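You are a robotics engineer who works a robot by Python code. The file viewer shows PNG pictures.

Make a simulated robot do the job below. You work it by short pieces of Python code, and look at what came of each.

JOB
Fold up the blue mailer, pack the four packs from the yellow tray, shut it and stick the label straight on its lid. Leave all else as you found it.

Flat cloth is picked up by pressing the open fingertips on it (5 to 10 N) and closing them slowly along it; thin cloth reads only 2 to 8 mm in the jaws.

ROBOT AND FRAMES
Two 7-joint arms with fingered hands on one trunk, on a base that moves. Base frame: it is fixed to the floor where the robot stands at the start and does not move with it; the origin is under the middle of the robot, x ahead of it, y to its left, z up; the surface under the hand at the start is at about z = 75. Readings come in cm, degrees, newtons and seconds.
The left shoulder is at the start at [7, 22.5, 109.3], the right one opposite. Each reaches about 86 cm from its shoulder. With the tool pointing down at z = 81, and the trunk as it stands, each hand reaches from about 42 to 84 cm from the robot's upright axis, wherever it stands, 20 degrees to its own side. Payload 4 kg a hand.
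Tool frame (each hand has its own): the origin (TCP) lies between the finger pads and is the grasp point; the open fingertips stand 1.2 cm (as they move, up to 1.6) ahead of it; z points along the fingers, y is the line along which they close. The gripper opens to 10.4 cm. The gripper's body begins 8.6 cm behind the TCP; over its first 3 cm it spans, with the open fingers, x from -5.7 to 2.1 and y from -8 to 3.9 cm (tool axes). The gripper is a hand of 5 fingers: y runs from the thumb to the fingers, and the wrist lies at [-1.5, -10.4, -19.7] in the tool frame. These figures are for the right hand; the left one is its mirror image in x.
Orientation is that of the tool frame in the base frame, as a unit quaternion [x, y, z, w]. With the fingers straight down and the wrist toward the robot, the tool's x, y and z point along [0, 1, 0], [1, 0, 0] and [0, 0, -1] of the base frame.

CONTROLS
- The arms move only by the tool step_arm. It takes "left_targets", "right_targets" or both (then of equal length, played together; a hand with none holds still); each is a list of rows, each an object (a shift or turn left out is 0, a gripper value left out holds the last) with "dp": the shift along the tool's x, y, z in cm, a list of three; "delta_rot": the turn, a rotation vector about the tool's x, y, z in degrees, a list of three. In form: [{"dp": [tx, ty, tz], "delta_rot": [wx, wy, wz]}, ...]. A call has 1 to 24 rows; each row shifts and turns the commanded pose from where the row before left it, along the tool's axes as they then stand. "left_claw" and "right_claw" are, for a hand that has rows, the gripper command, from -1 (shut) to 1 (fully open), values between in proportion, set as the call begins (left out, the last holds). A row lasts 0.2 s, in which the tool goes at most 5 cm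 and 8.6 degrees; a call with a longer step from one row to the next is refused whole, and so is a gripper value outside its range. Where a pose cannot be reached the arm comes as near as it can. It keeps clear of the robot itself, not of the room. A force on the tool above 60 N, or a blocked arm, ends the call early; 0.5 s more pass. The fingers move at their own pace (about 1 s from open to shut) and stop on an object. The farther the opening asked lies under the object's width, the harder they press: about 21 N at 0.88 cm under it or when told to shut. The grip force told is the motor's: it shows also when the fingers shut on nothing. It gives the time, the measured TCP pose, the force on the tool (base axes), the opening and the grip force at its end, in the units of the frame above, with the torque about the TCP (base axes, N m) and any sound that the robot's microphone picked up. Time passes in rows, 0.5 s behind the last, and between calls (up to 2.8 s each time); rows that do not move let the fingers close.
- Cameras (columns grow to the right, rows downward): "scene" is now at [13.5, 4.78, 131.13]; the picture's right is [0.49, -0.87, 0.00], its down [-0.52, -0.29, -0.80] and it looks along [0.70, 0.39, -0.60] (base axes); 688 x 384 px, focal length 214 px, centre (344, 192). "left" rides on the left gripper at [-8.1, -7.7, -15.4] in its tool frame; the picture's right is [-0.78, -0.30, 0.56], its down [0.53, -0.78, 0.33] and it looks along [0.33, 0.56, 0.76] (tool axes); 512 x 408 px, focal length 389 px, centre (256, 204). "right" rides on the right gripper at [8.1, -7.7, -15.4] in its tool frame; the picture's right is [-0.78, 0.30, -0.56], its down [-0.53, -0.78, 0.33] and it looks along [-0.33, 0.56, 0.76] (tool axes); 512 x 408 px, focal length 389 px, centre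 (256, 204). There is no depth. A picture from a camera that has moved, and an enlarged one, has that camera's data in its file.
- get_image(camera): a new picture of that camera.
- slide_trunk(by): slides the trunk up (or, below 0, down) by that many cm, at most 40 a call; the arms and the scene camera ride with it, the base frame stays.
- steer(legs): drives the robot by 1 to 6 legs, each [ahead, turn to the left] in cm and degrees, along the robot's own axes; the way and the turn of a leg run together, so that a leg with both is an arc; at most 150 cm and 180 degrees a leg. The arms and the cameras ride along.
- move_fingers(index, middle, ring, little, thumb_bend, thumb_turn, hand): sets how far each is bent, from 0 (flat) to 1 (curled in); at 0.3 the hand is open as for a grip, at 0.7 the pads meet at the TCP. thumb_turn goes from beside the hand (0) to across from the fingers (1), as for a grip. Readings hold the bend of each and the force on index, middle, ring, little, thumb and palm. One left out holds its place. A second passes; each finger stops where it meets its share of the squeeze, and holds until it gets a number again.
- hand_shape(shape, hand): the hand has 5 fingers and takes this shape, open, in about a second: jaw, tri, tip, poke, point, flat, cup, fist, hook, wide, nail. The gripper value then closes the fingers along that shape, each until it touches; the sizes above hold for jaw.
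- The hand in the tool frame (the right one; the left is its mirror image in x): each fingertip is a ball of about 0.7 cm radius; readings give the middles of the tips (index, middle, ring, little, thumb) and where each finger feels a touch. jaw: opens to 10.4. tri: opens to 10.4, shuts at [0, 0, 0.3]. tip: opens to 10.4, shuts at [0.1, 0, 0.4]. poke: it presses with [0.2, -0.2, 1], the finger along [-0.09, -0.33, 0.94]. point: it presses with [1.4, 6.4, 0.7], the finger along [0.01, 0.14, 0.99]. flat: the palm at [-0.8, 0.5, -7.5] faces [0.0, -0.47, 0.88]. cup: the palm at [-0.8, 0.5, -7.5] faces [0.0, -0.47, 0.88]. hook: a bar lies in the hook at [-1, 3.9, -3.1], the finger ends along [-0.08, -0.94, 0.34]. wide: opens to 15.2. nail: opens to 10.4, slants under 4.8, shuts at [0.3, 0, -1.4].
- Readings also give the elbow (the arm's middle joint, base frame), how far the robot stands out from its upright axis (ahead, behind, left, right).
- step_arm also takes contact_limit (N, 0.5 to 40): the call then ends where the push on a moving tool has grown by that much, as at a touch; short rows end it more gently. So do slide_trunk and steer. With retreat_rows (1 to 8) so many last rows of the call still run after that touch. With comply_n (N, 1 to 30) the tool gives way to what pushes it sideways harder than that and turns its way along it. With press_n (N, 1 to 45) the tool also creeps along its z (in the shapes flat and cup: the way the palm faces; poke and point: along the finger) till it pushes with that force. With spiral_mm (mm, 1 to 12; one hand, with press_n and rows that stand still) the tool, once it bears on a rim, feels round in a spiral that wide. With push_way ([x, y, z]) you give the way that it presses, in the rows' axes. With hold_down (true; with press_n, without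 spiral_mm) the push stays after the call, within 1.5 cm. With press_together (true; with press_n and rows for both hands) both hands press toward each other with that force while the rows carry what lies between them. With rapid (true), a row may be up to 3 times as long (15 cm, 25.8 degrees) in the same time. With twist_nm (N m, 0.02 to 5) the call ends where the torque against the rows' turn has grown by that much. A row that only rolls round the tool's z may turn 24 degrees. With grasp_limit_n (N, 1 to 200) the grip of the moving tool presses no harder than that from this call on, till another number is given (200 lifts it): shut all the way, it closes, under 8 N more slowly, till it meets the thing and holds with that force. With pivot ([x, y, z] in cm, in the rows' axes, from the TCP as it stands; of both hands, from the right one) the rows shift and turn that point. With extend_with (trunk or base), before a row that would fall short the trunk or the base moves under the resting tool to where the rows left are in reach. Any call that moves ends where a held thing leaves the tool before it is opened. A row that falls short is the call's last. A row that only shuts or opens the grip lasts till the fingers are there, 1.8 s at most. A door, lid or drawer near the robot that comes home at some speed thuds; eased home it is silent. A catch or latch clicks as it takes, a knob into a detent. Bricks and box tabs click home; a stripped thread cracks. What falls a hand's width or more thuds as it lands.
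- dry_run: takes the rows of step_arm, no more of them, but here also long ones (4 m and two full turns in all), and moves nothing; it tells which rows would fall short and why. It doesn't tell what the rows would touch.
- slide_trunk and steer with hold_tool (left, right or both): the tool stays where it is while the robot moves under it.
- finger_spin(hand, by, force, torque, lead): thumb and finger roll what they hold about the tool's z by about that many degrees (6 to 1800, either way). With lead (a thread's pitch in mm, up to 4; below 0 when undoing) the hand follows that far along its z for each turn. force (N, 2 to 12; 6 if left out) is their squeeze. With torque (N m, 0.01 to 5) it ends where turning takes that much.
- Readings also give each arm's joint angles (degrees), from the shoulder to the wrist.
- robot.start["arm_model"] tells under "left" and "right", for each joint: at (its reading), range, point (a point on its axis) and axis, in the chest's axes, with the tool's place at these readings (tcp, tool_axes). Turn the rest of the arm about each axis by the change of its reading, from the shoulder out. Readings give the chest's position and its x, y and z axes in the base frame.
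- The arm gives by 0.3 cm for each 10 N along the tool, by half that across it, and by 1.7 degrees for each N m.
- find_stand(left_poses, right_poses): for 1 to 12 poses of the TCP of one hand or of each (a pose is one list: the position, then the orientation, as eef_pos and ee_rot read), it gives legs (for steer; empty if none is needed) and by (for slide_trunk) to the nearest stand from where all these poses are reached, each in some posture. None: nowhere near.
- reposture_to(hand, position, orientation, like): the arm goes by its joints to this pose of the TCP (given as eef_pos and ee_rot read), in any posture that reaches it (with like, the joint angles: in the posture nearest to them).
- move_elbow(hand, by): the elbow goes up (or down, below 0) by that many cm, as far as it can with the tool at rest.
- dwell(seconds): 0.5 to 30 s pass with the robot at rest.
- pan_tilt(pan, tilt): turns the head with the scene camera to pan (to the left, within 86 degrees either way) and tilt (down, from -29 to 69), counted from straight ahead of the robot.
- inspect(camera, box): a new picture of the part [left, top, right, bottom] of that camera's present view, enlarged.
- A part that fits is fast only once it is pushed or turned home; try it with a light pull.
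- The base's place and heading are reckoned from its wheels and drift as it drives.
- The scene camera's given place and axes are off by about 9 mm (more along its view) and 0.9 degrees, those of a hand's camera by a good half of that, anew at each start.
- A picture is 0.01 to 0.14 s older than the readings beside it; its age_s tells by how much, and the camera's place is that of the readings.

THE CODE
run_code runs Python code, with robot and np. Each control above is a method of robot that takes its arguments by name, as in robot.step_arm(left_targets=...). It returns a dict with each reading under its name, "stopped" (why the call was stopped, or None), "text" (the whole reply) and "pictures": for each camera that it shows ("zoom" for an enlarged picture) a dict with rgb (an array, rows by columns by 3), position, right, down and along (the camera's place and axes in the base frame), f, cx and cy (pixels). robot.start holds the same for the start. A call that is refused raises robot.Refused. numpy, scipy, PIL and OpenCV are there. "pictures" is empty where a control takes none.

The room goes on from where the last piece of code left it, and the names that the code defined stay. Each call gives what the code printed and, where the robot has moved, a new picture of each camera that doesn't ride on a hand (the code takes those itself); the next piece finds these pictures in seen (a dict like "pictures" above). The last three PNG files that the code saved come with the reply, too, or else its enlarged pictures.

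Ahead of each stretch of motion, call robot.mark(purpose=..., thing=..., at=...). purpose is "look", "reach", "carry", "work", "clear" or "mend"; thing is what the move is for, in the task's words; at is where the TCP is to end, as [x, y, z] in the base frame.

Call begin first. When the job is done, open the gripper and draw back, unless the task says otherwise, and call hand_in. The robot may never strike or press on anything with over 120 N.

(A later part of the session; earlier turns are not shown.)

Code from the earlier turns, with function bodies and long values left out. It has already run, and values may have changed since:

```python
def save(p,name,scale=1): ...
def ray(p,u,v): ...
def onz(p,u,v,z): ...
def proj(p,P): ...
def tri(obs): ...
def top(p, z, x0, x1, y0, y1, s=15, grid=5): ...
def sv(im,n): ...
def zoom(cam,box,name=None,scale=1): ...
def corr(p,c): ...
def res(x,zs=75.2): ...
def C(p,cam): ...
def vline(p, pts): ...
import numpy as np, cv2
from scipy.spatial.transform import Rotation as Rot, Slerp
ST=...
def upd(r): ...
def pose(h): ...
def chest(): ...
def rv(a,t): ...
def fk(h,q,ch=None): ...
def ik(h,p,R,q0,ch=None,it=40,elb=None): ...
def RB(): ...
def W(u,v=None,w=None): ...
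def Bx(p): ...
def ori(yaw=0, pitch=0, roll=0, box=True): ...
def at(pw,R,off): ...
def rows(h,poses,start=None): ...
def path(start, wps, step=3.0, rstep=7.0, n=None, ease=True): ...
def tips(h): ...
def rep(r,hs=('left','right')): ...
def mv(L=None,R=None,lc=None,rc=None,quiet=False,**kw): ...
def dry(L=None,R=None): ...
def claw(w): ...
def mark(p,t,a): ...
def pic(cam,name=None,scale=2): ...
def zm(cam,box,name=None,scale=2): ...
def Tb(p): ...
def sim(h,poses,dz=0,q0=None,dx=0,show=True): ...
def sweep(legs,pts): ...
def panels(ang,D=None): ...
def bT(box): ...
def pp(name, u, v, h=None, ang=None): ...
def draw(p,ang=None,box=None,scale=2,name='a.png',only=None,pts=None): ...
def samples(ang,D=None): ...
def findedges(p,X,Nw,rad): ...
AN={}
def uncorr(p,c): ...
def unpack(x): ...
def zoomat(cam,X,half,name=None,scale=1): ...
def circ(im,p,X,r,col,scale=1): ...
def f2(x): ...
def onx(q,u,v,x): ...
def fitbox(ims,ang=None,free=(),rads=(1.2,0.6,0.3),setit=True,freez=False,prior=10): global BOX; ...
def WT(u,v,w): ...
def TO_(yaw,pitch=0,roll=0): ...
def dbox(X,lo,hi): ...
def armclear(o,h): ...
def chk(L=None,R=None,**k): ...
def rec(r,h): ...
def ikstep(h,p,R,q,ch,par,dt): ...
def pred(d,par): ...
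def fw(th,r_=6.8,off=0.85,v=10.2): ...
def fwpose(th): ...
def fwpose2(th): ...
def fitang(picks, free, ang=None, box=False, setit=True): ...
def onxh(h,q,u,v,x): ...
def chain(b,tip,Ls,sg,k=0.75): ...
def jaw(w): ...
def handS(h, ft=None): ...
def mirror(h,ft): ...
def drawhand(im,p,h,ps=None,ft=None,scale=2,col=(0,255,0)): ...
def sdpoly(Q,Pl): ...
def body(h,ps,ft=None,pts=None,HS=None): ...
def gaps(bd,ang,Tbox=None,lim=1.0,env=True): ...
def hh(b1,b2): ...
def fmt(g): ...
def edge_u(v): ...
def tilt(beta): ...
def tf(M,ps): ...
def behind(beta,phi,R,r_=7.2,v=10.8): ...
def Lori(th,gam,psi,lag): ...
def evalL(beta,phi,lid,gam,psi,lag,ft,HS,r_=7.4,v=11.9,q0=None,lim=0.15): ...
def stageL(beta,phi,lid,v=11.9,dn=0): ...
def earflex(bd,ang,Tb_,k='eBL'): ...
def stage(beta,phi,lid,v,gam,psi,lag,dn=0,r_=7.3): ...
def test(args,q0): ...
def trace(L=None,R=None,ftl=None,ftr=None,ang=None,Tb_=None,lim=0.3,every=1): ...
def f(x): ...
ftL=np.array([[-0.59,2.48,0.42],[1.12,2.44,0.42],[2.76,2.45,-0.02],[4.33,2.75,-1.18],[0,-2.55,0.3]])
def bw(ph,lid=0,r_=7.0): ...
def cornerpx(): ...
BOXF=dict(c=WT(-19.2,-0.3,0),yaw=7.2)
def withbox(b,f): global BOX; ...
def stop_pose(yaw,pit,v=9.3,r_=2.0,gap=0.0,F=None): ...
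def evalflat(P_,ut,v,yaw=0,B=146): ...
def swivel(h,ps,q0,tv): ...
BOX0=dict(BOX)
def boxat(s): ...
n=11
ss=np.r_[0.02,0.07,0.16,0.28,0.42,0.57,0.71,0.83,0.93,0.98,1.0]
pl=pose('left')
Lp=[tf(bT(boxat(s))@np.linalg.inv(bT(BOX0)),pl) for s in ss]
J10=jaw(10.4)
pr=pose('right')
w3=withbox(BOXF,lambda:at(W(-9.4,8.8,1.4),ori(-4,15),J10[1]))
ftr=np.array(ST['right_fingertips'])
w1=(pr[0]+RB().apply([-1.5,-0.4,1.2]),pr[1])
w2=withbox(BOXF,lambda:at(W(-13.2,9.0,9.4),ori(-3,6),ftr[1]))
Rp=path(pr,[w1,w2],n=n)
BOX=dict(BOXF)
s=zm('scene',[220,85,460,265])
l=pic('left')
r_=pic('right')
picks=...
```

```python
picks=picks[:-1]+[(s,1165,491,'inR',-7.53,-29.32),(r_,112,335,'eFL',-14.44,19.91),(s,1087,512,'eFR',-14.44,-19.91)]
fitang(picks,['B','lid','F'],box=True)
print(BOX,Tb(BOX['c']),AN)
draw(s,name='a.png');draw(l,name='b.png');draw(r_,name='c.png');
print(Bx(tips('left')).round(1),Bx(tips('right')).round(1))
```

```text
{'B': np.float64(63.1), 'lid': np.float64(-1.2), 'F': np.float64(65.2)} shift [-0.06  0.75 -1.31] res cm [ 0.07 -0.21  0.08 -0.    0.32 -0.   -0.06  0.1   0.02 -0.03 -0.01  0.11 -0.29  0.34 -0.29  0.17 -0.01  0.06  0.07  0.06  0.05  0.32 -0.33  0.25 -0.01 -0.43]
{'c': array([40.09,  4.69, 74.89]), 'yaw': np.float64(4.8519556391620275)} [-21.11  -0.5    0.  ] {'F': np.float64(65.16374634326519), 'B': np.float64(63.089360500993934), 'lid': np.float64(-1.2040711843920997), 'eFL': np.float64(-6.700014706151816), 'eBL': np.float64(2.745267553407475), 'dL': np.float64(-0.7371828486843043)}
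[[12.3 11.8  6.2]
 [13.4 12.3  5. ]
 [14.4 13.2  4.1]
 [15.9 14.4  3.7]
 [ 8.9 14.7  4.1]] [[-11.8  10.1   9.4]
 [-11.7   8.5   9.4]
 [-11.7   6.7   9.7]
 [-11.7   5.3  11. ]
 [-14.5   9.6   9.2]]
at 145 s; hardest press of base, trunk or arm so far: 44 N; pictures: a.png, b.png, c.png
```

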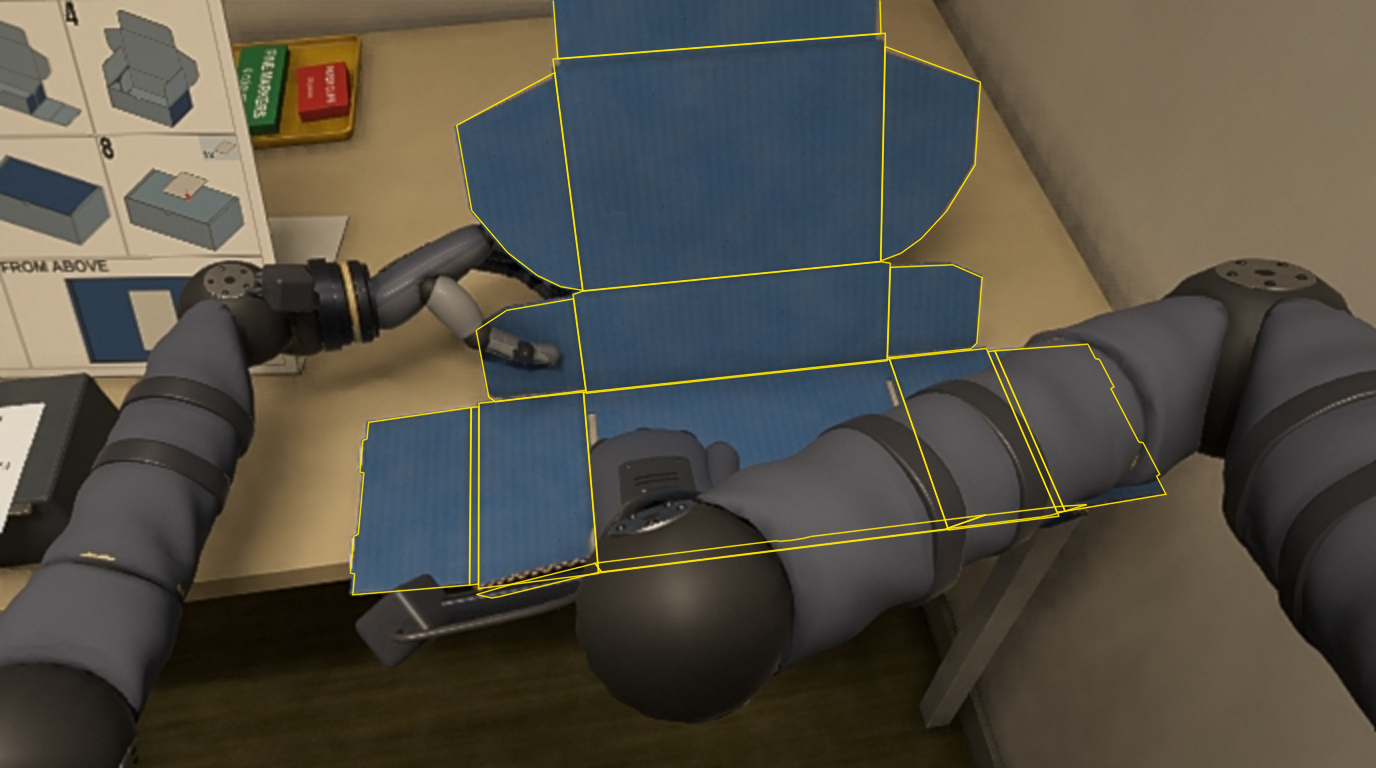

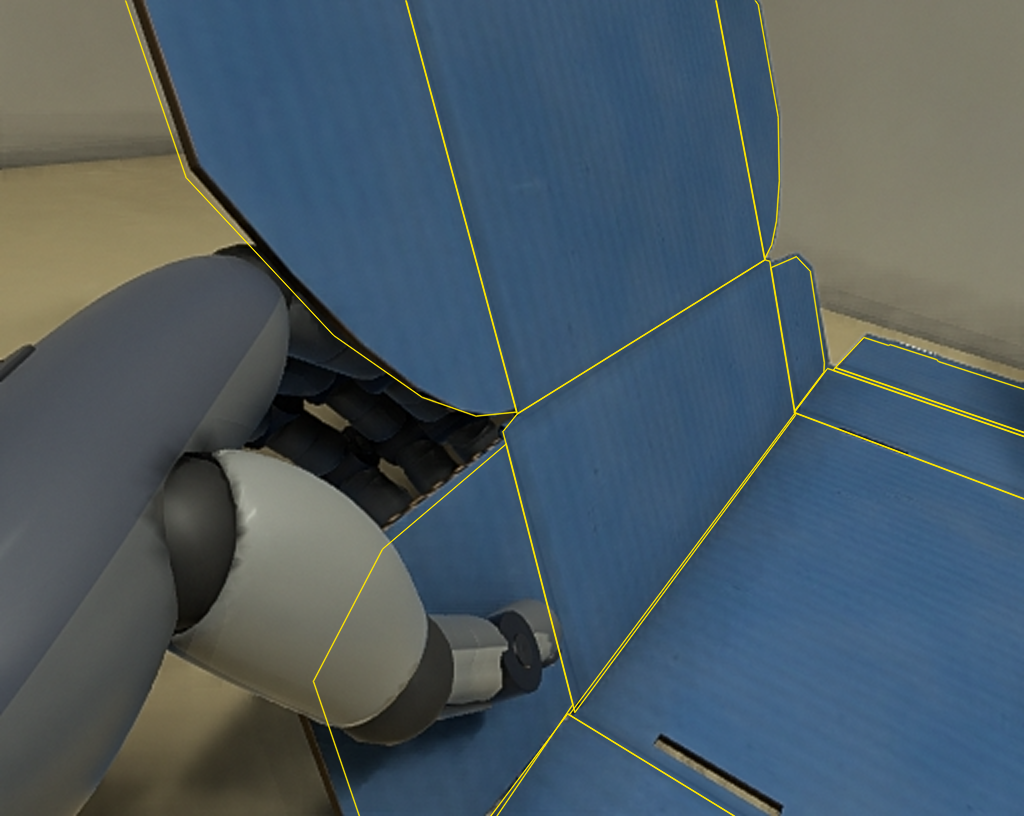

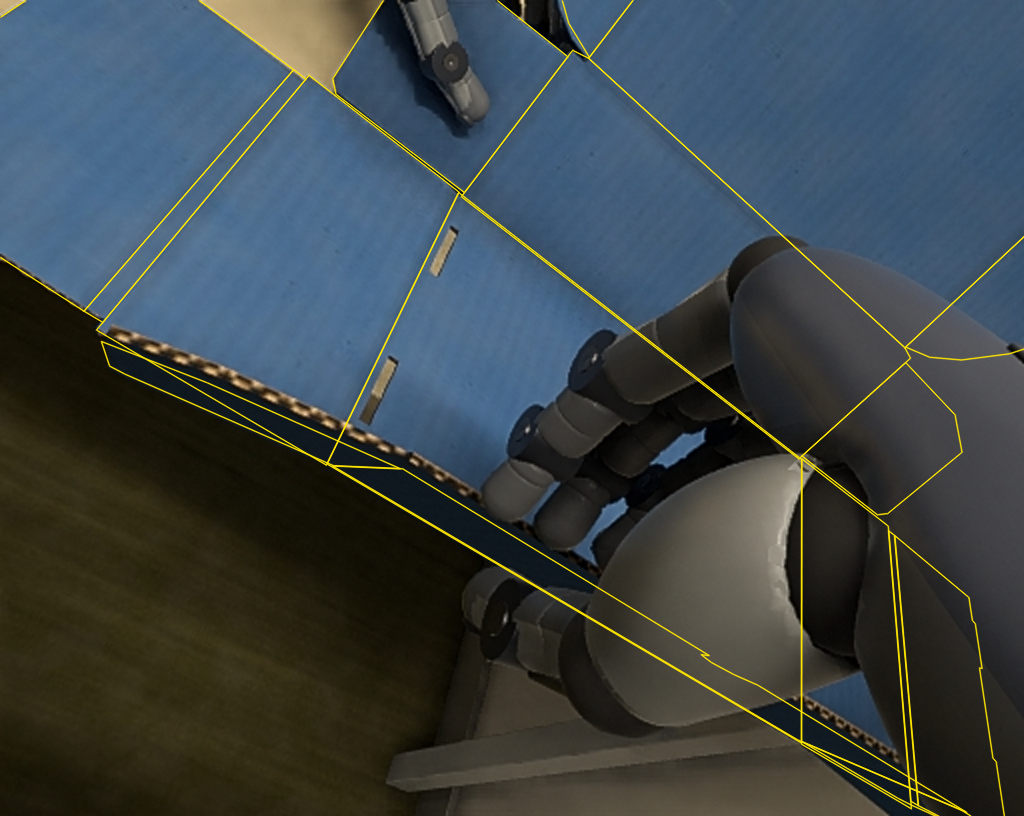

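```python
AN['F']=68.0
stopP=at(W(-9.35,9.0,1.3),ori(-3,15),J10[1])
q0=np.array(ST['right_joint angles'])
for tv in(-14,-18,-22):
    q,pts=swivel('right',stopP,[14,20,-68,129,-28,-94,62],tv)
    print(tv,q.round(0),Tb(pts[3]).round(0),Tb(pts[5]).round(0))
q1,pts=swivel('right',stopP,[14,20,-68,129,-28,-94,62],-19)
for t in np.linspace(0,1,11):
    p_,R_,pts,_=fk('right',q0+(q1-q0)*t);ps=(p_,Rot.from_matrix(R_))
    print('%.1f'%t,Bx(p_).round(1),Tb(pts[3]).round(0),fmt(gaps(body('right',ps,pts=pts),AN,lim=1.5)))
Rp=path(pose('right'),[(W(-17.2,10,7.2),ori(-3,9)),(W(-17.2,10.2,2.0),ori(-3,14)),stopP])
o=sim('right',Rp);print([Tb(x[3][3]).round(0).tolist() for x in o]);dry(None,Rp)
```

```text
-14 [ -6.   7. -58. 127. -45. -87.  50.] [-67. -14.   3.] [-51.  10.  16.]
-18 [  9.  14. -70. 127. -37. -99.  63.] [-59. -18.   4.] [-51.  10.  16.]
-22 [  26.   18.  -84.  127.  -26. -108.   78.] [-50. -20.   8.] [-51.  10.  16.]
0.0 [-13.    9.6   9.6] [-35. -21.  23.] F/index:1.1 F/middle:1.1 F/ring:1.5
0.1 [-13.1  10.8   8.6] [-36. -20.  21.] F/index:0.4 F/middle:0.2 F/ring:0.5 eFL/index:0.9
0.2 [-13.2  11.8   7.8] [-38. -20.  18.] F/index:-0.1 F/little:0.7 F/middle:-0.4 F/ring:-0.2 eFL/index:0.1 eFL/middle:0.9
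0.3 [-13.3  12.5   6.9] [-40. -20.  16.] F/index:0.0 F/little:-0.1 F/middle:-0.8 F/ring:-0.7 eFL/index:-0.4 eFL/middle:0.0
0.4 [-13.3  13.    6. ] [-42. -20.  14.] F/index:0.3 F/little:-0.4 F/middle:-0.8 F/ring:-0.7 eFL/index:-0.7 eFL/middle:-0.4 eFL/ring:1.4
0.5 [-13.4  13.2   5.1] [-44. -20.  12.] F/index:0.4 F/little:-0.6 F/middle:-0.8 F/ring:-0.7 eFL/index:-0.7 eFL/middle:-0.6 eFL/ring:1.2
0.6 [-13.5  13.1   4.2] [-46. -20.  10.] F/index:0.2 F/little:-0.5 F/middle:-0.7 F/ring:-0.8 eFL/index:-0.9 eFL/middle:-0.4 eFL/ring:1.4
0.7 [-13.7  12.8   3.2] [-48. -19.   8.] F/index:-0.2 F/little:-0.2 F/middle:-0.8 F/ring:-0.9 eFL/index:-0.8 eFL/middle:-0.0
0.8 [-14.   12.2   2.2] [-51. -19.   7.] F/index:-0.1 F/little:0.3 F/middle:-0.7 F/ring:-0.5 eFL/index:-0.1 eFL/middle:0.6
0.9 [-14.5  11.4   1.2] [-54. -19.   6.] F/index:0.8 F/little:1.2 F/middle:0.2 F/ring:0.4 eFL/index:0.9
1.0 [-15.1  10.4   0.1] [-56. -19.   5.] F/middle:1.2 F/ring:1.4
right dz 0 maxerr 0.2 0.4 q [  84.   -2. -131.  127.   28. -107.  146.] elbowT [-32. -10.  31.] wristT [-51.  10.  16.] elbow v range -20.0 -10.0
[[-34.0, -20.0, 25.0], [-33.0, -17.0, 28.0], [-32.0, -14.0, 30.0], [-32.0, -12.0, 30.0], [-32.0, -10.0, 30.0], [-32.0, -10.0, 31.0], [-32.0, -10.0, 31.0]]
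dry: right hand would fall short: row 5 (row 5: the arm would meet the robot's body; short by 0.3 cm and 0.0 degrees; another posture of the arm reaches the last pose; with extend_with the robot looks for a place from which the rows are in reach)
at 145 s; hardest press of base, trunk or arm so far: 44 N; pictures: scene
```

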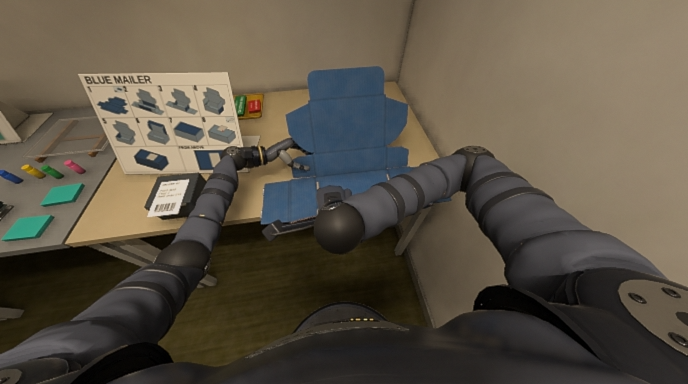

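```python
res_=[]
for u_ in(-16.5,-17.5,-18.5):
  for P_ in(-6,0,6):
    for w_ in(1.5,4):
      for v_ in(8,10):
        ps=(W(u_,v_,w_),ori(-3,P_))
        q1,pts1=swivel('right',ps,[14,20,-68,129,-28,-94,62],-19)
        e=np.linalg.norm(fk('right',q1)[0]-ps[0]);m=9
        for t in np.linspace(0.05,1,12):
            p_,R_,pts,_=fk('right',q0+(q1-q0)*t);g=gaps(body('right',(p_,Rot.from_matrix(R_))),AN,lim=3,env=False);m=min([m]+[x[2] for x in g])
        print(u_,v_,w_,P_,'gap',m,'err %.1f'%e,'elb',Tb(pts1[3]).round(0),'wr',Tb(pts1[5]).round(0),q1.round(0))
```

```text
-16.5 8 1.5 -6 gap -0.9 err 0.0 elb [-53. -19.   6.] wr [-46.   7.  22.] [  19.   15.  -62.  132.   -4. -115.   64.]
-16.5 10 1.5 -6 gap -0.9 err 0.2 elb [-48. -19.   9.] wr [-46.   9.  22.] [  30.   16.  -71.  129.    4. -115.   76.]
-16.5 8 4 -6 gap -0.3 err 1.7 elb [-48. -20.   9.] wr [-46.   7.  25.] [  31.   17.  -67.  134.    6. -115.   74.]
-16.5 10 4 -6 gap -0.3 err 0.0 elb [-39. -20.  17.] wr [-46.   9.  25.] [  52.   18.  -85.  131.   24. -115.   98.]
-16.5 8 1.5 0 gap -0.6 err 0.0 elb [-55. -19.   5.] wr [-48.   7.  21.] [  15.   15.  -63.  133.  -15. -111.   61.]
-16.5 10 1.5 0 gap -0.7 err 0.0 elb [-51. -19.   7.] wr [-48.   9.  21.] [  24.   15.  -72.  130.   -9. -114.   71.]
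-16.5 8 4 0 gap 0.2 err 0.6 elb [-53. -18.   6.] wr [-48.   7.  24.] [  19.   13.  -63.  136.  -13. -115.   61.]
-16.5 10 4 0 gap 0.1 err 1.5 elb [-50. -17.   7.] wr [-48.   9.  24.] [  26.   13.  -70.  133.   -7. -115.   69.]
-16.5 8 1.5 6 gap -0.3 err 0.0 elb [-58. -19.   5.] wr [-50.   7.  20.] [  10.   15.  -64.  134.  -25. -106.   58.]
-16.5 10 1.5 6 gap -0.5 err 0.0 elb [-53. -18.   6.] wr [-50.   9.  20.] [  19.   14.  -72.  131.  -20. -111.   67.]
-16.5 8 4 6 gap 0.4 err 0.0 elb [-55. -18.   5.] wr [-50.   7.  23.] [  16.   14.  -67.  136.  -22. -113.   60.]
-16.5 10 4 6 gap 0.2 err 0.3 elb [-52. -17.   6.] wr [-50.   9.  23.] [  22.   13.  -72.  134.  -19. -115.   66.]
-17.5 8 1.5 -6 gap -0.2 err 0.1 elb [-54. -19.   6.] wr [-47.   7.  22.] [  18.   15.  -62.  133.   -6. -115.   64.]
-17.5 10 1.5 -6 gap -0.4 err 0.6 elb [-48. -19.   9.] wr [-47.   9.  22.] [  30.   16.  -73.  130.    3. -115.   77.]
-17.5 8 4 -6 gap 0.5 err 2.2 elb [-48. -20.   8.] wr [-47.   7.  25.] [  29.   16.  -68.  135.    4. -115.   73.]
-17.5 10 4 -6 gap 0.1 err 0.0 elb [-38. -20.  18.] wr [-47.   9.  25.] [  56.   18.  -90.  132.   28. -114.  104.]
-17.5 8 1.5 0 gap 0.1 err 0.0 elb [-56. -19.   5.] wr [-49.   7.  21.] [  14.   15.  -64.  134.  -17. -112.   61.]
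-17.5 10 1.5 0 gap -0.2 err 0.0 elb [-51. -19.   7.] wr [-49.   9.  21.] [  23.   15.  -73.  131.  -10. -115.   71.]
-17.5 8 4 0 gap 0.9 err 0.8 elb [-55. -17.   5.] wr [-49.   7.  24.] [  16.   12.  -63.  137.  -16. -115.   59.]
-17.5 10 4 0 gap 0.8 err 1.6 elb [-52. -16.   6.] wr [-49.   9.  24.] [  21.   11.  -68.  134.  -13. -115.   64.]
-17.5 8 1.5 6 gap 0.2 err 0.0 elb [-59. -19.   4.] wr [-51.   7.  20.] [   9.   15.  -65.  135.  -27. -107.   58.]
-17.5 10 1.5 6 gap -0.2 err 0.0 elb [-54. -18.   6.] wr [-51.   9.  20.] [  18.   14.  -73.  132.  -22. -112.   67.]
-17.5 8 4 6 gap 0.8 err 0.0 elb [-55. -18.   5.] wr [-51.   7.  23.] [  15.   14.  -68.  137.  -24. -114.   60.]
-17.5 10 4 6 gap 0.6 err 0.4 elb [-53. -17.   6.] wr [-51.   9.  23.] [  19.   12.  -72.  135.  -22. -115.   64.]
-18.5 8 1.5 -6 gap 0.4 err 0.4 elb [-55. -19.   5.] wr [-48.   7.  22.] [  16.   14.  -63.  134.   -8. -115.   63.]
-18.5 10 1.5 -6 gap 0.1 err 1.0 elb [-49. -19.   8.] wr [-48.   9.  22.] [  28.   15.  -73.  131.    1. -115.   77.]
-18.5 8 4 -6 gap 1.0 err 2.7 elb [-51. -18.   7.] wr [-48.   7.  25.] [  22.   14.  -64.  137.   -3. -115.   66.]
-18.5 10 4 -6 gap 0.4 err 0.0 elb [-37. -20.  20.] wr [-48.   9.  25.] [  59.   17.  -93.  134.   30. -114.  108.]
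-18.5 8 1.5 0 gap 0.4 err 0.0 elb [-57. -19.   5.] wr [-50.   7.  21.] [  12.   15.  -65.  135.  -19. -112.   61.]
-18.5 10 1.5 0 gap 0.1 err 0.2 elb [-53. -18.   6.] wr [-50.   9.  21.] [  21.   14.  -72.  132.  -13. -115.   69.]
-18.5 8 4 0 gap 1.0 err 0.9 elb [-56. -17.   5.] wr [-50.   7.  24.] [  13.   12.  -63.  138.  -19. -115.   57.]
-18.5 10 4 0 gap 1.0 err 1.5 elb [-54. -15.   5.] wr [-50.   9.  24.] [  17.    9.  -67.  135.  -18. -115.   60.]
-18.5 8 1.5 6 gap 0.4 err 0.0 elb [-60. -19.   4.] wr [-52.   7.  20.] [   7.   15.  -66.  136.  -29. -107.   58.]
-18.5 10 1.5 6 gap 0.1 err 0.0 elb [-55. -18.   5.] wr [-52.   9.  20.] [  16.   14.  -74.  133.  -24. -112.   67.]
-18.5 8 4 6 gap 0.9 err 0.0 elb [-56. -18.   5.] wr [-52.   7.  23.] [  14.   14.  -69.  138.  -26. -114.   60.]
-18.5 10 4 6 gap 0.8 err 0.4 elb [-55. -16.   5.] wr [-52.   9.  23.] [  16.   11.  -72.  135.  -26. -115.   62.]
at 145 s; hardest press of base, trunk or arm so far: 44 N; pictures: none, as the robot has not moved
```

```python
ps=(W(-17.8,8,2.6),ori(-3,6))
q1,pts1=swivel('right',ps,[14,20,-68,129,-28,-94,62],-19)
print(q1.round(0),min(min([9]+[x[2] for x in gaps(body('right',(lambda a:(a[0],Rot.from_matrix(a[1])))(fk('right',q0+(q1-q0)*t))),AN,lim=3,env=False)]) for t in np.linspace(0.05,1,15)))
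mark('reach','blue mailer: front wall, as a stop',ps[0])
r=upd(robot.reposture_to(hand='right',position=[float(x) for x in ps[0]],orientation=[float(x) for x in ps[1].as_quat()],like=[float(x) for x in q1]))
rep(r);print('elbow',Tb(ST['right_elbow']))
s=zm('scene',[220,85,460,265]);r_=pic('right')
draw(s,name='a.png');draw(r_,name='c.png');
```

```text
[  11.   15.  -67.  136.  -26. -110.   59.] 0.5
clock: 147.8 | hardest press of base, trunk or arm so far: 44 N | stops so far: 1  
  left box [10.94 13.55  5.15] F [ 0.2 -0.4  0.3] M [-0.01, 0.01, 0.01] w 3.47 ff [0.1, 0.0, 0.0, 0.0, 0.2, 0.0] elb [15.23, 42.65, 86.97] q [39.1, 13.5, -22.7, 56.9, 99.7, -65.5, -33.6]
  right box [-17.76   8.06   2.38] F [ 0.6 -0.4  0.4] M [0.02, 0.02, -0.02] w 1.41 ff [0.0, 0.0, 0.0, 0.1, 0.1, 0.0] elb [6.0, -17.16, 79.79] q [12.0, 15.1, -67.4, 136.3, -25.2, -110.3, 60.1]
elbow [-57.17 -18.92   4.9 ]
at 148 s; hardest press of base, trunk or arm so far: 44 N; pictures: scene, a.png, c.png
```

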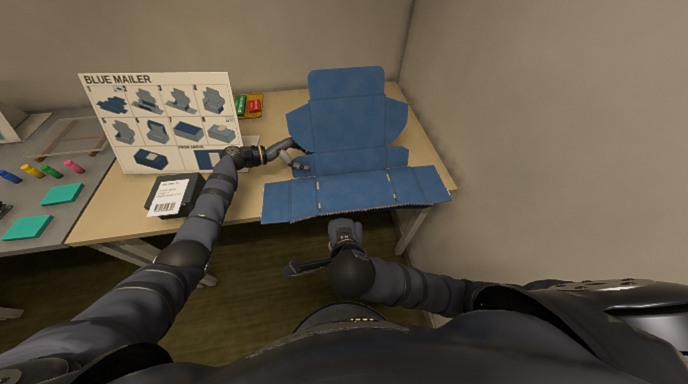

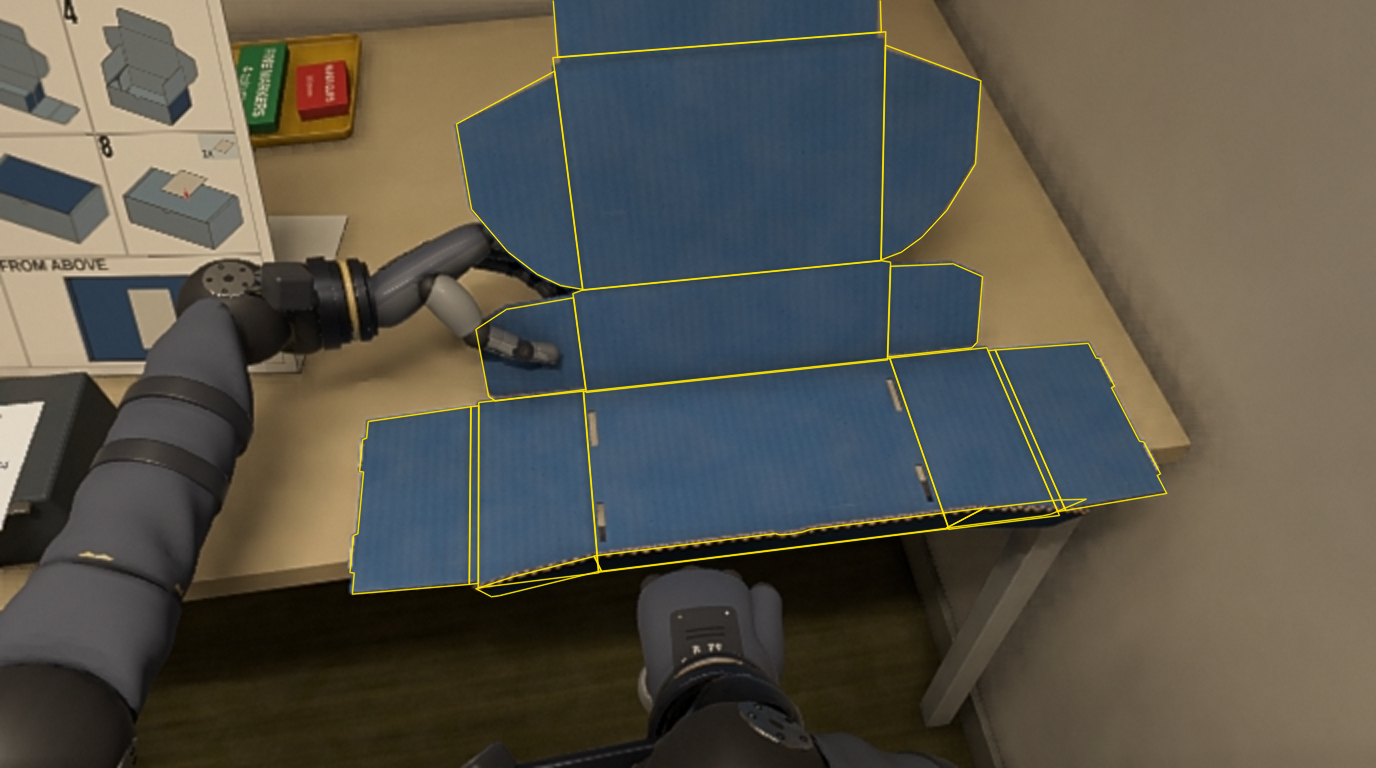

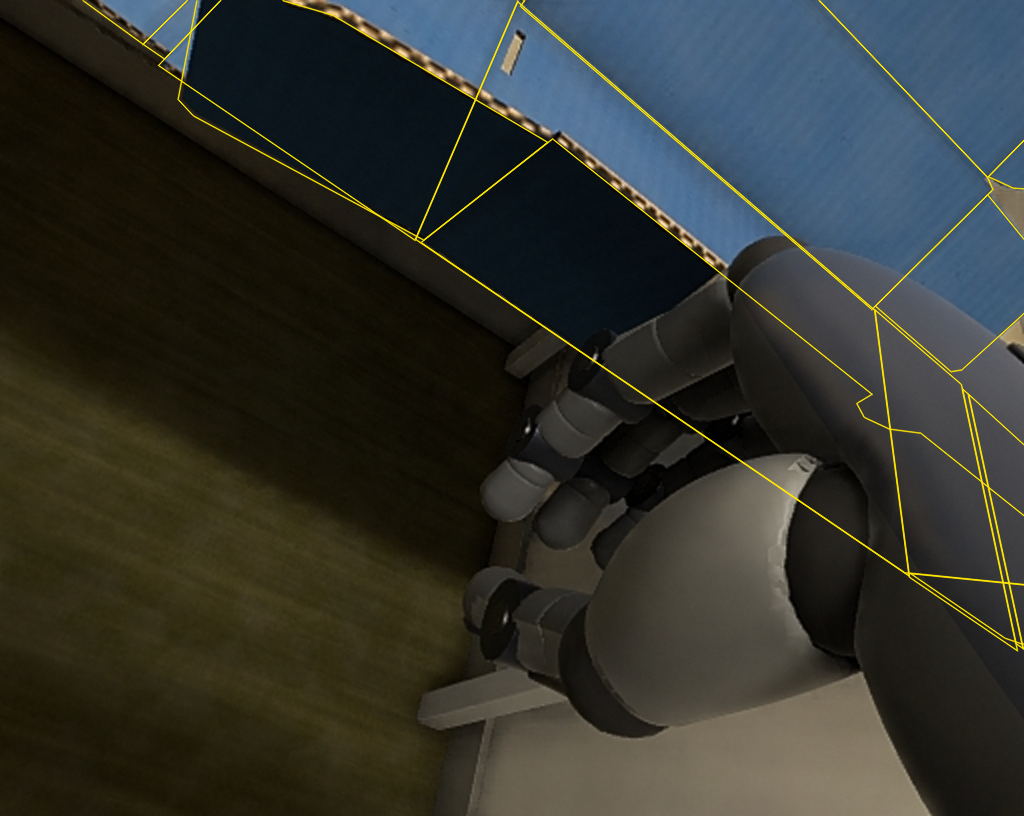

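```python
stopP=at(W(-9.35,9.3,1.6),ori(-3,17),J10[1])
phs=[66,72,80,88,96,104,112,120,128,136,142,146,149]
for ph in phs:
    ps=bw(ph);o=sim('left',[ps],show=False);an=dict(AN,B=ph,lid=np.interp(ph,[60,90,146],[-2,0,5]),F=82)
    b=body('left',ps,ftL,pts=o[-1][3]);bR=body('right',stopP,J10)
    print(ph,Bx(ps[0]).round(1),'tips',Bx(ps[0]+ps[1].apply(ftL))[[0,4]].round(1).tolist(),fmt(gaps(b,an,lim=0.4)),'| R',fmt(gaps(bR,an,lim=2.5)),hh(b,bR))
print(ftL,ST['left_fingertips'])
```

```text
66 [ 9.2 12.1  6.4] tips [[11.8, 11.7, 6.2], [6.7, 11.7, 6.9]] B/index:0.0 B/middle:0.2 eBL/index:0.2 eBL/little:0.2 eBL/middle:0.2 eBL/palm:-0.0 | R base/index:1.1 base/middle:1.1 base/ring:1.6 F/index:0.1 F/little:0.6 F/middle:-0.1 F/ring:0.2 eFL/index:0.8 eFL/middle:2.3 SL/index:1.7 ('thumb', 'middle', 14.4)
72 [ 8.6 12.2  6.5] tips [[11.1, 11.7, 6.5], [6.1, 11.9, 6.9]] B/index:0.0 B/middle:0.2 eBL/index:0.2 eBL/middle:0.2 eBL/palm:0.1 | R base/index:1.1 base/middle:1.1 base/ring:1.6 F/index:0.1 F/little:0.6 F/middle:-0.1 F/ring:0.2 eFL/index:0.8 eFL/middle:2.3 SL/index:1.7 ('thumb', 'middle', 13.8)
80 [ 7.7 12.4  6.6] tips [[10.2, 11.7, 6.8], [5.1, 12.2, 6.7]] B/index:0.0 B/middle:0.2 eBL/index:0.2 eBL/middle:0.2 | R base/index:1.1 base/middle:1.1 base/ring:1.6 F/index:0.1 F/little:0.6 F/middle:-0.1 F/ring:0.2 eFL/index:0.8 eFL/middle:2.3 SL/index:1.7 ('thumb', 'middle', 13.1)
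88 [ 6.8 12.6  6.6] tips [[9.2, 11.7, 7.0], [4.3, 12.6, 6.4]] B/index:0.0 B/middle:0.1 eBL/index:0.2 eBL/middle:0.1 eBL/ring:0.4 | R base/index:1.1 base/middle:1.1 base/ring:1.6 F/index:0.1 F/little:0.6 F/middle:-0.1 F/ring:0.2 eFL/index:0.8 eFL/middle:2.3 SL/index:1.7 ('thumb', 'middle', 12.4)
96 [ 6.  12.7  6.5] tips [[8.2, 11.7, 7.1], [3.4, 12.9, 6.0]] B/index:0.0 B/middle:0.1 eBL/index:0.2 eBL/middle:0.1 eBL/ring:0.4 | R base/index:1.1 base/middle:1.1 base/ring:1.6 F/index:0.1 F/little:0.6 F/middle:-0.1 F/ring:0.2 eFL/index:0.8 eFL/middle:2.3 SL/index:1.7 ('thumb', 'index', 11.6)
104 [ 5.1 12.9  6.2] tips [[7.3, 11.7, 7.1], [2.7, 13.3, 5.6]] B/index:0.0 B/middle:0.1 eBL/index:0.2 eBL/middle:0.1 eBL/ring:0.4 | R base/index:1.1 base/middle:1.1 base/ring:1.6 F/index:0.1 F/little:0.6 F/middle:-0.1 F/ring:0.2 eFL/index:0.8 eFL/middle:2.3 SL/index:1.7 ('thumb', 'index', 11.0)
112 [ 4.4 13.1  5.9] tips [[6.3, 11.7, 6.9], [2.0, 13.6, 5.0]] B/index:0.0 B/middle:0.1 eBL/index:0.2 eBL/middle:0.1 eBL/ring:0.4 | R base/index:1.1 base/middle:1.1 base/ring:1.6 F/index:0.1 F/little:0.6 F/middle:-0.1 F/ring:0.2 eFL/index:0.8 eFL/middle:2.3 SL/index:1.7 ('thumb', 'index', 10.5)
120 [ 3.6 13.2  5.4] tips [[5.4, 11.7, 6.5], [1.4, 14.0, 4.4]] B/index:0.0 B/middle:0.1 eBL/index:0.2 eBL/middle:0.1 eBL/ring:0.4 | R base/index:1.1 base/middle:1.1 base/ring:1.6 F/index:0.1 F/little:0.6 F/middle:-0.1 F/ring:0.2 eFL/index:0.8 eFL/middle:2.3 SL/index:1.7 ('thumb', 'index', 9.9)
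128 [ 3.  13.4  4.9] tips [[4.5, 11.7, 6.1], [0.9, 14.3, 3.7]] B/index:0.0 B/middle:0.1 eBL/index:0.2 eBL/middle:0.1 | R base/index:1.1 base/middle:1.1 base/ring:1.6 F/index:0.1 F/little:0.6 F/middle:-0.1 F/ring:0.2 eFL/index:0.8 eFL/middle:2.3 SL/index:1.7 ('thumb', 'index', 9.5)
136 [ 2.4 13.6  4.3] tips [[3.7, 11.7, 5.5], [0.5, 14.7, 3.0]] B/index:0.0 B/middle:0.1 eBL/index:0.2 eBL/middle:0.1 | R base/index:1.1 base/middle:1.1 base/ring:1.6 F/index:0.1 F/little:0.6 F/middle:-0.1 F/ring:0.2 eFL/index:0.8 eFL/middle:2.3 SL/index:1.7 ('thumb', 'index', 9.1)
142 [ 2.  13.7  3.8] tips [[3.2, 11.7, 5.0], [0.2, 14.9, 2.4]] B/index:0.0 B/middle:0.1 eBL/index:0.2 eBL/middle:0.1 | R base/index:1.1 base/middle:1.1 base/ring:1.6 F/index:0.1 F/little:0.6 F/middle:-0.1 F/ring:0.2 eFL/index:0.8 eFL/middle:2.3 SL/index:1.7 ('thumb', 'index', 8.9)
146 [ 1.7 13.7  3.5] tips [[2.8, 11.7, 4.6], [0.1, 15.1, 2.0]] B/index:0.0 B/middle:0.1 eBL/index:0.2 eBL/middle:0.1 | R base/index:1.1 base/middle:1.1 base/ring:1.6 F/index:0.1 F/little:0.6 F/middle:-0.1 F/ring:0.2 eFL/index:0.8 eFL/middle:2.3 SL/index:1.7 ('thumb', 'index', 8.8)
149 [ 1.6 13.7  3.1] tips [[2.6, 11.7, 4.4], [0.0, 15.1, 1.6]] B/index:0.0 B/middle:0.1 eBL/index:0.2 eBL/middle:0.1 | R base/index:1.1 base/middle:1.1 base/ring:1.6 F/index:0.1 F/little:0.6 F/middle:-0.1 F/ring:0.2 lid/index:2.3 lid/little:2.5 lid/middle:1.6 lid/palm:1.6 lid/ring:1.9 tuck/index:2.3 tuck/little:2.4 tuck/middle:1.6 tuck/palm:1.4 tuck/ring:1.9 eFL/index:0.8 eFL/middle:2.3 SL/index:1.7 dL/index:2.4 dL/middle:2.4 dL/palm:2.5 ('thumb', 'index', 8.7)
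[[-0.59  2.48  0.42]
 [ 1.12  2.44  0.42]
 [ 2.76  2.45 -0.02]
 [ 4.33  2.75 -1.18]
 [ 0.   -2.55  0.3 ]] [[-0.57, 2.34, 0.45], [1.14, 2.44, 0.4], [2.74, 2.45, -0.02], [4.28, 2.76, -1.18], [0.0, -2.54, 0.28]]
at 148 s; hardest press of base, trunk or arm so far: 44 N; pictures: none, as the robot has not moved
```

```python
L1=path(pose('left'),[bw(68),bw(76)],n=7);R1=path(pose('right'),[stopP],n=7)
L2=path(L1[-1],[bw(p_) for p_ in(88,100,112,122,130)],n=12)
chk(L1+L2,R1)
if dry(L1+L2,R1):
    mark('work','blue mailer: crease the back wall',L2[-1][0])
    r=mv(L1,R1,rc=1.0)
    if not r['stopped']: r=mv(L2)
    rep(r);print(Tb(ST['right_elbow']))
    an=dict(AN,B=130,lid=4,F=82)
    s=zm('scene',[200,85,480,295]);l=pic('left');r_=pic('right')
    draw(s,an,name='a.png');draw(l,an,name='b.png');draw(r_,an,name='c.png');
```

```text
left dz 0 maxerr 0.0 0.0 q [ 22.  25. -27.  89.  95. -50. -23.] elbowT [-51.  46.   9.] wristT [-22.  34.  12.] elbow v range 40.0 46.0
    left clear {'wall': 60.5, 'table': 6.1, 'stand': 4.9, 'card': 6.3}
right dz 0 maxerr 0.0 0.0 q [  8.  13. -71. 127. -40. -98.  63.] elbowT [-59. -18.   4.] wristT [-52.  10.  16.] elbow v range -18.0 -18.0
    right clear {'wall': 10.2, 'table': 26.8, 'stand': 41.0, 'card': 48.9}
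dry: every row is in reach
Traceback (most recent call last):
  File "code83", line 7, in <module>
    r=mv(L1,R1,rc=1.0)
Refused: row 3 steps farther than a row can; nothing moved
at 148 s; hardest press of base, trunk or arm so far: 44 N; pictures: scene
```

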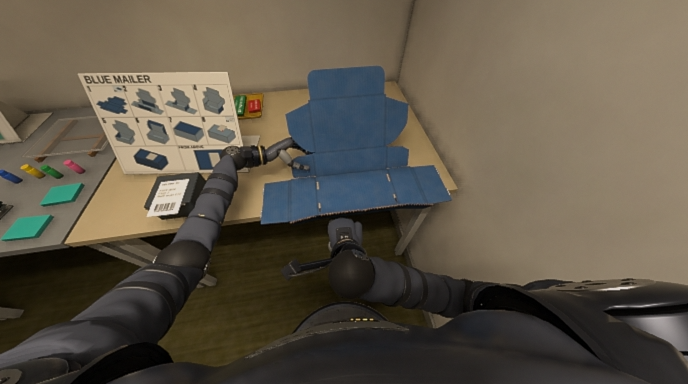

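```python
RL0=pose('left')[1]
print([ (p_,round(np.degrees((RL0.inv()*bw(p_)[1]).magnitude()),1)) for p_ in(100,110,120,125,130,140)])
def bw2(ph):
    if ph>=124: return bw(ph)
    R=Slerp([0,1],Rot.concatenate([RL0,bw(124)[1]]))(np.clip((ph-63)/61,0,1))
    return at(W(pp('B',8.2+7.0,11.7,-0.7,dict(AN,B=ph))),R,ftL[0])
for ph in(63,68,76,85,95,105,115,124):
    ps=bw2(ph);an=dict(AN,B=ph,lid=0,F=82);print(ph,Bx(ps[0]).round(1),fmt(gaps(body('left',ps,ftL),an,lim=0.3)))
print(Bx(pose('left')[0]))
```

```text
[(100, np.float64(25.7)), (110, np.float64(17.2)), (120, np.float64(9.8)), (125, np.float64(7.5)), (130, np.float64(8.0)), (140, np.float64(14.9))]
63 [10.6 13.5  4.8] B/index:0.0 eBL/index:0.2 eBL/thenar:0.1 eBL/thumb:0.1 dL/index:-0.1
68 [10.1 13.5  5.2] B/index:0.0 eBL/index:0.2 eBL/thenar:0.2 eBL/thumb:0.2 dL/index:0.2
76 [ 9.2 13.5  5.6] B/index:0.0 eBL/index:0.2
85 [ 8.1 13.5  5.9] B/index:0.0 eBL/index:0.2
95 [ 6.8 13.4  6. ] B/index:0.0 eBL/index:0.2
105 [ 5.6 13.4  5.9] B/index:0.0 eBL/index:0.2
115 [ 4.3 13.4  5.6] B/index:0.0 eBL/index:0.2
124 [ 3.3 13.3  5.2] B/index:0.0 B/middle:0.1 eBL/index:0.2 eBL/middle:0.1
[10.94 13.55  5.15]
at 148 s; hardest press of base, trunk or arm so far: 44 N; pictures: none, as the robot has not moved
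```

```python
L1=path(pose('left'),[bw2(68),bw2(76)],n=7);R1=path(pose('right'),[stopP],n=7)
L2=path(L1[-1],[bw2(p_) for p_ in(88,100,112,122,130)],n=12)
if dry(L1+L2,R1):
    mark('work','blue mailer: crease the back wall',L2[-1][0])
    r=mv(L1,R1,rc=1.0)
    if not r['stopped']: r=mv(L2)
    rep(r);print(Tb(ST['right_elbow']))
    an=dict(AN,B=130,lid=4,F=82)
    s=zm('scene',[200,85,480,295]);l=pic('left');r_=pic('right')
    draw(s,an,name='a.png');draw(l,an,name='b.png');draw(r_,an,name='c.png');
```

```text
dry: every row is in reach
clock: 149.7 | left_touch: [[-1.03, 2.1, 0.43], -, -, -, -] | right_touch: [-, [-1.07, 7.42, -1.12], -, -, -] | left joints allow a turn about the tool's z of: [40.0, -160.0] | right joints allow a turn about the tool's z of: [40.0, -320.0] | hardest press of base, trunk or arm so far: 44 N | stops so far: 1  
  left box [ 9.33 13.58  5.56] F [ 1.8 -1.   0.2] M [-0.01, -0.02, 0.0] w 3.47 ff [1.1, 0.0, 0.0, 0.0, 0.0, 0.0] elb [13.24, 43.8, 86.18] q [34.6, 15.6, -22.7, 65.9, 98.1, -62.6, -28.7]
  right box [-15.1   10.57   0.4 ] F [-0.2  0.4 -0.4] M [0.03, -0.06, -0.03] w 9.88 ff [0.1, 0.8, 0.0, 0.0, 0.1, 0.0] elb [4.3, -16.03, 79.22] q [9.3, 13.7, -71.6, 127.0, -39.8, -98.6, 63.6]
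clock: 152.3 | left_touch: [[-0.53, 1.97, 0.59], -, -, -, -] | right_touch: [-, [-1.11, 7.31, -0.91], -, -, -] | left joints allow a turn about the tool's z of: [140.0, -190.0] | hardest press of base, trunk or arm so far: 44 N | stops so far: 1  
  left box [ 2.71 13.39  4.64] F [1.5 0.5 0.3] M [-0.01, -0.02, 0.05] w 3.57 ff [2.3, 0.1, 0.1, 0.0, 0.0, 0.0] elb [5.62, 46.75, 82.81] q [20.3, 22.2, -23.4, 89.6, 91.5, -51.8, -22.0]
clock: 152.3 | left_touch: [[-0.53, 1.97, 0.59], -, -, -, -] | right_touch: [-, [-1.11, 7.31, -0.91], -, -, -] | left joints allow a turn about the tool's z of: [140.0, -190.0] | hardest press of base, trunk or arm so far: 44 N | stops so far: 1  
  left box [ 2.71 13.39  4.64] F [1.5 0.5 0.3] M [-0.01, -0.02, 0.05] w 3.57 ff [2.3, 0.1, 0.1, 0.0, 0.0, 0.0] elb [5.62, 46.75, 82.81] q [20.3, 22.2, -23.4, 89.6, 91.5, -51.8, -22.0]
  right box [-15.13  10.59   0.39] F [-2.8  0.4  0.2] M [0.01, -0.06, 0.0] w 9.84 ff [0.2, 2.0, 0.0, 0.1, 0.0, 0.0] elb [4.17, -16.14, 79.03] q [9.2, 13.6, -71.6, 127.0, -39.8, -98.7, 63.6]
[-58.89 -17.72   4.14]
at 152 s; hardest press of base, trunk or arm so far: 44 N; pictures: scene, a.png, b.png, c.png
```

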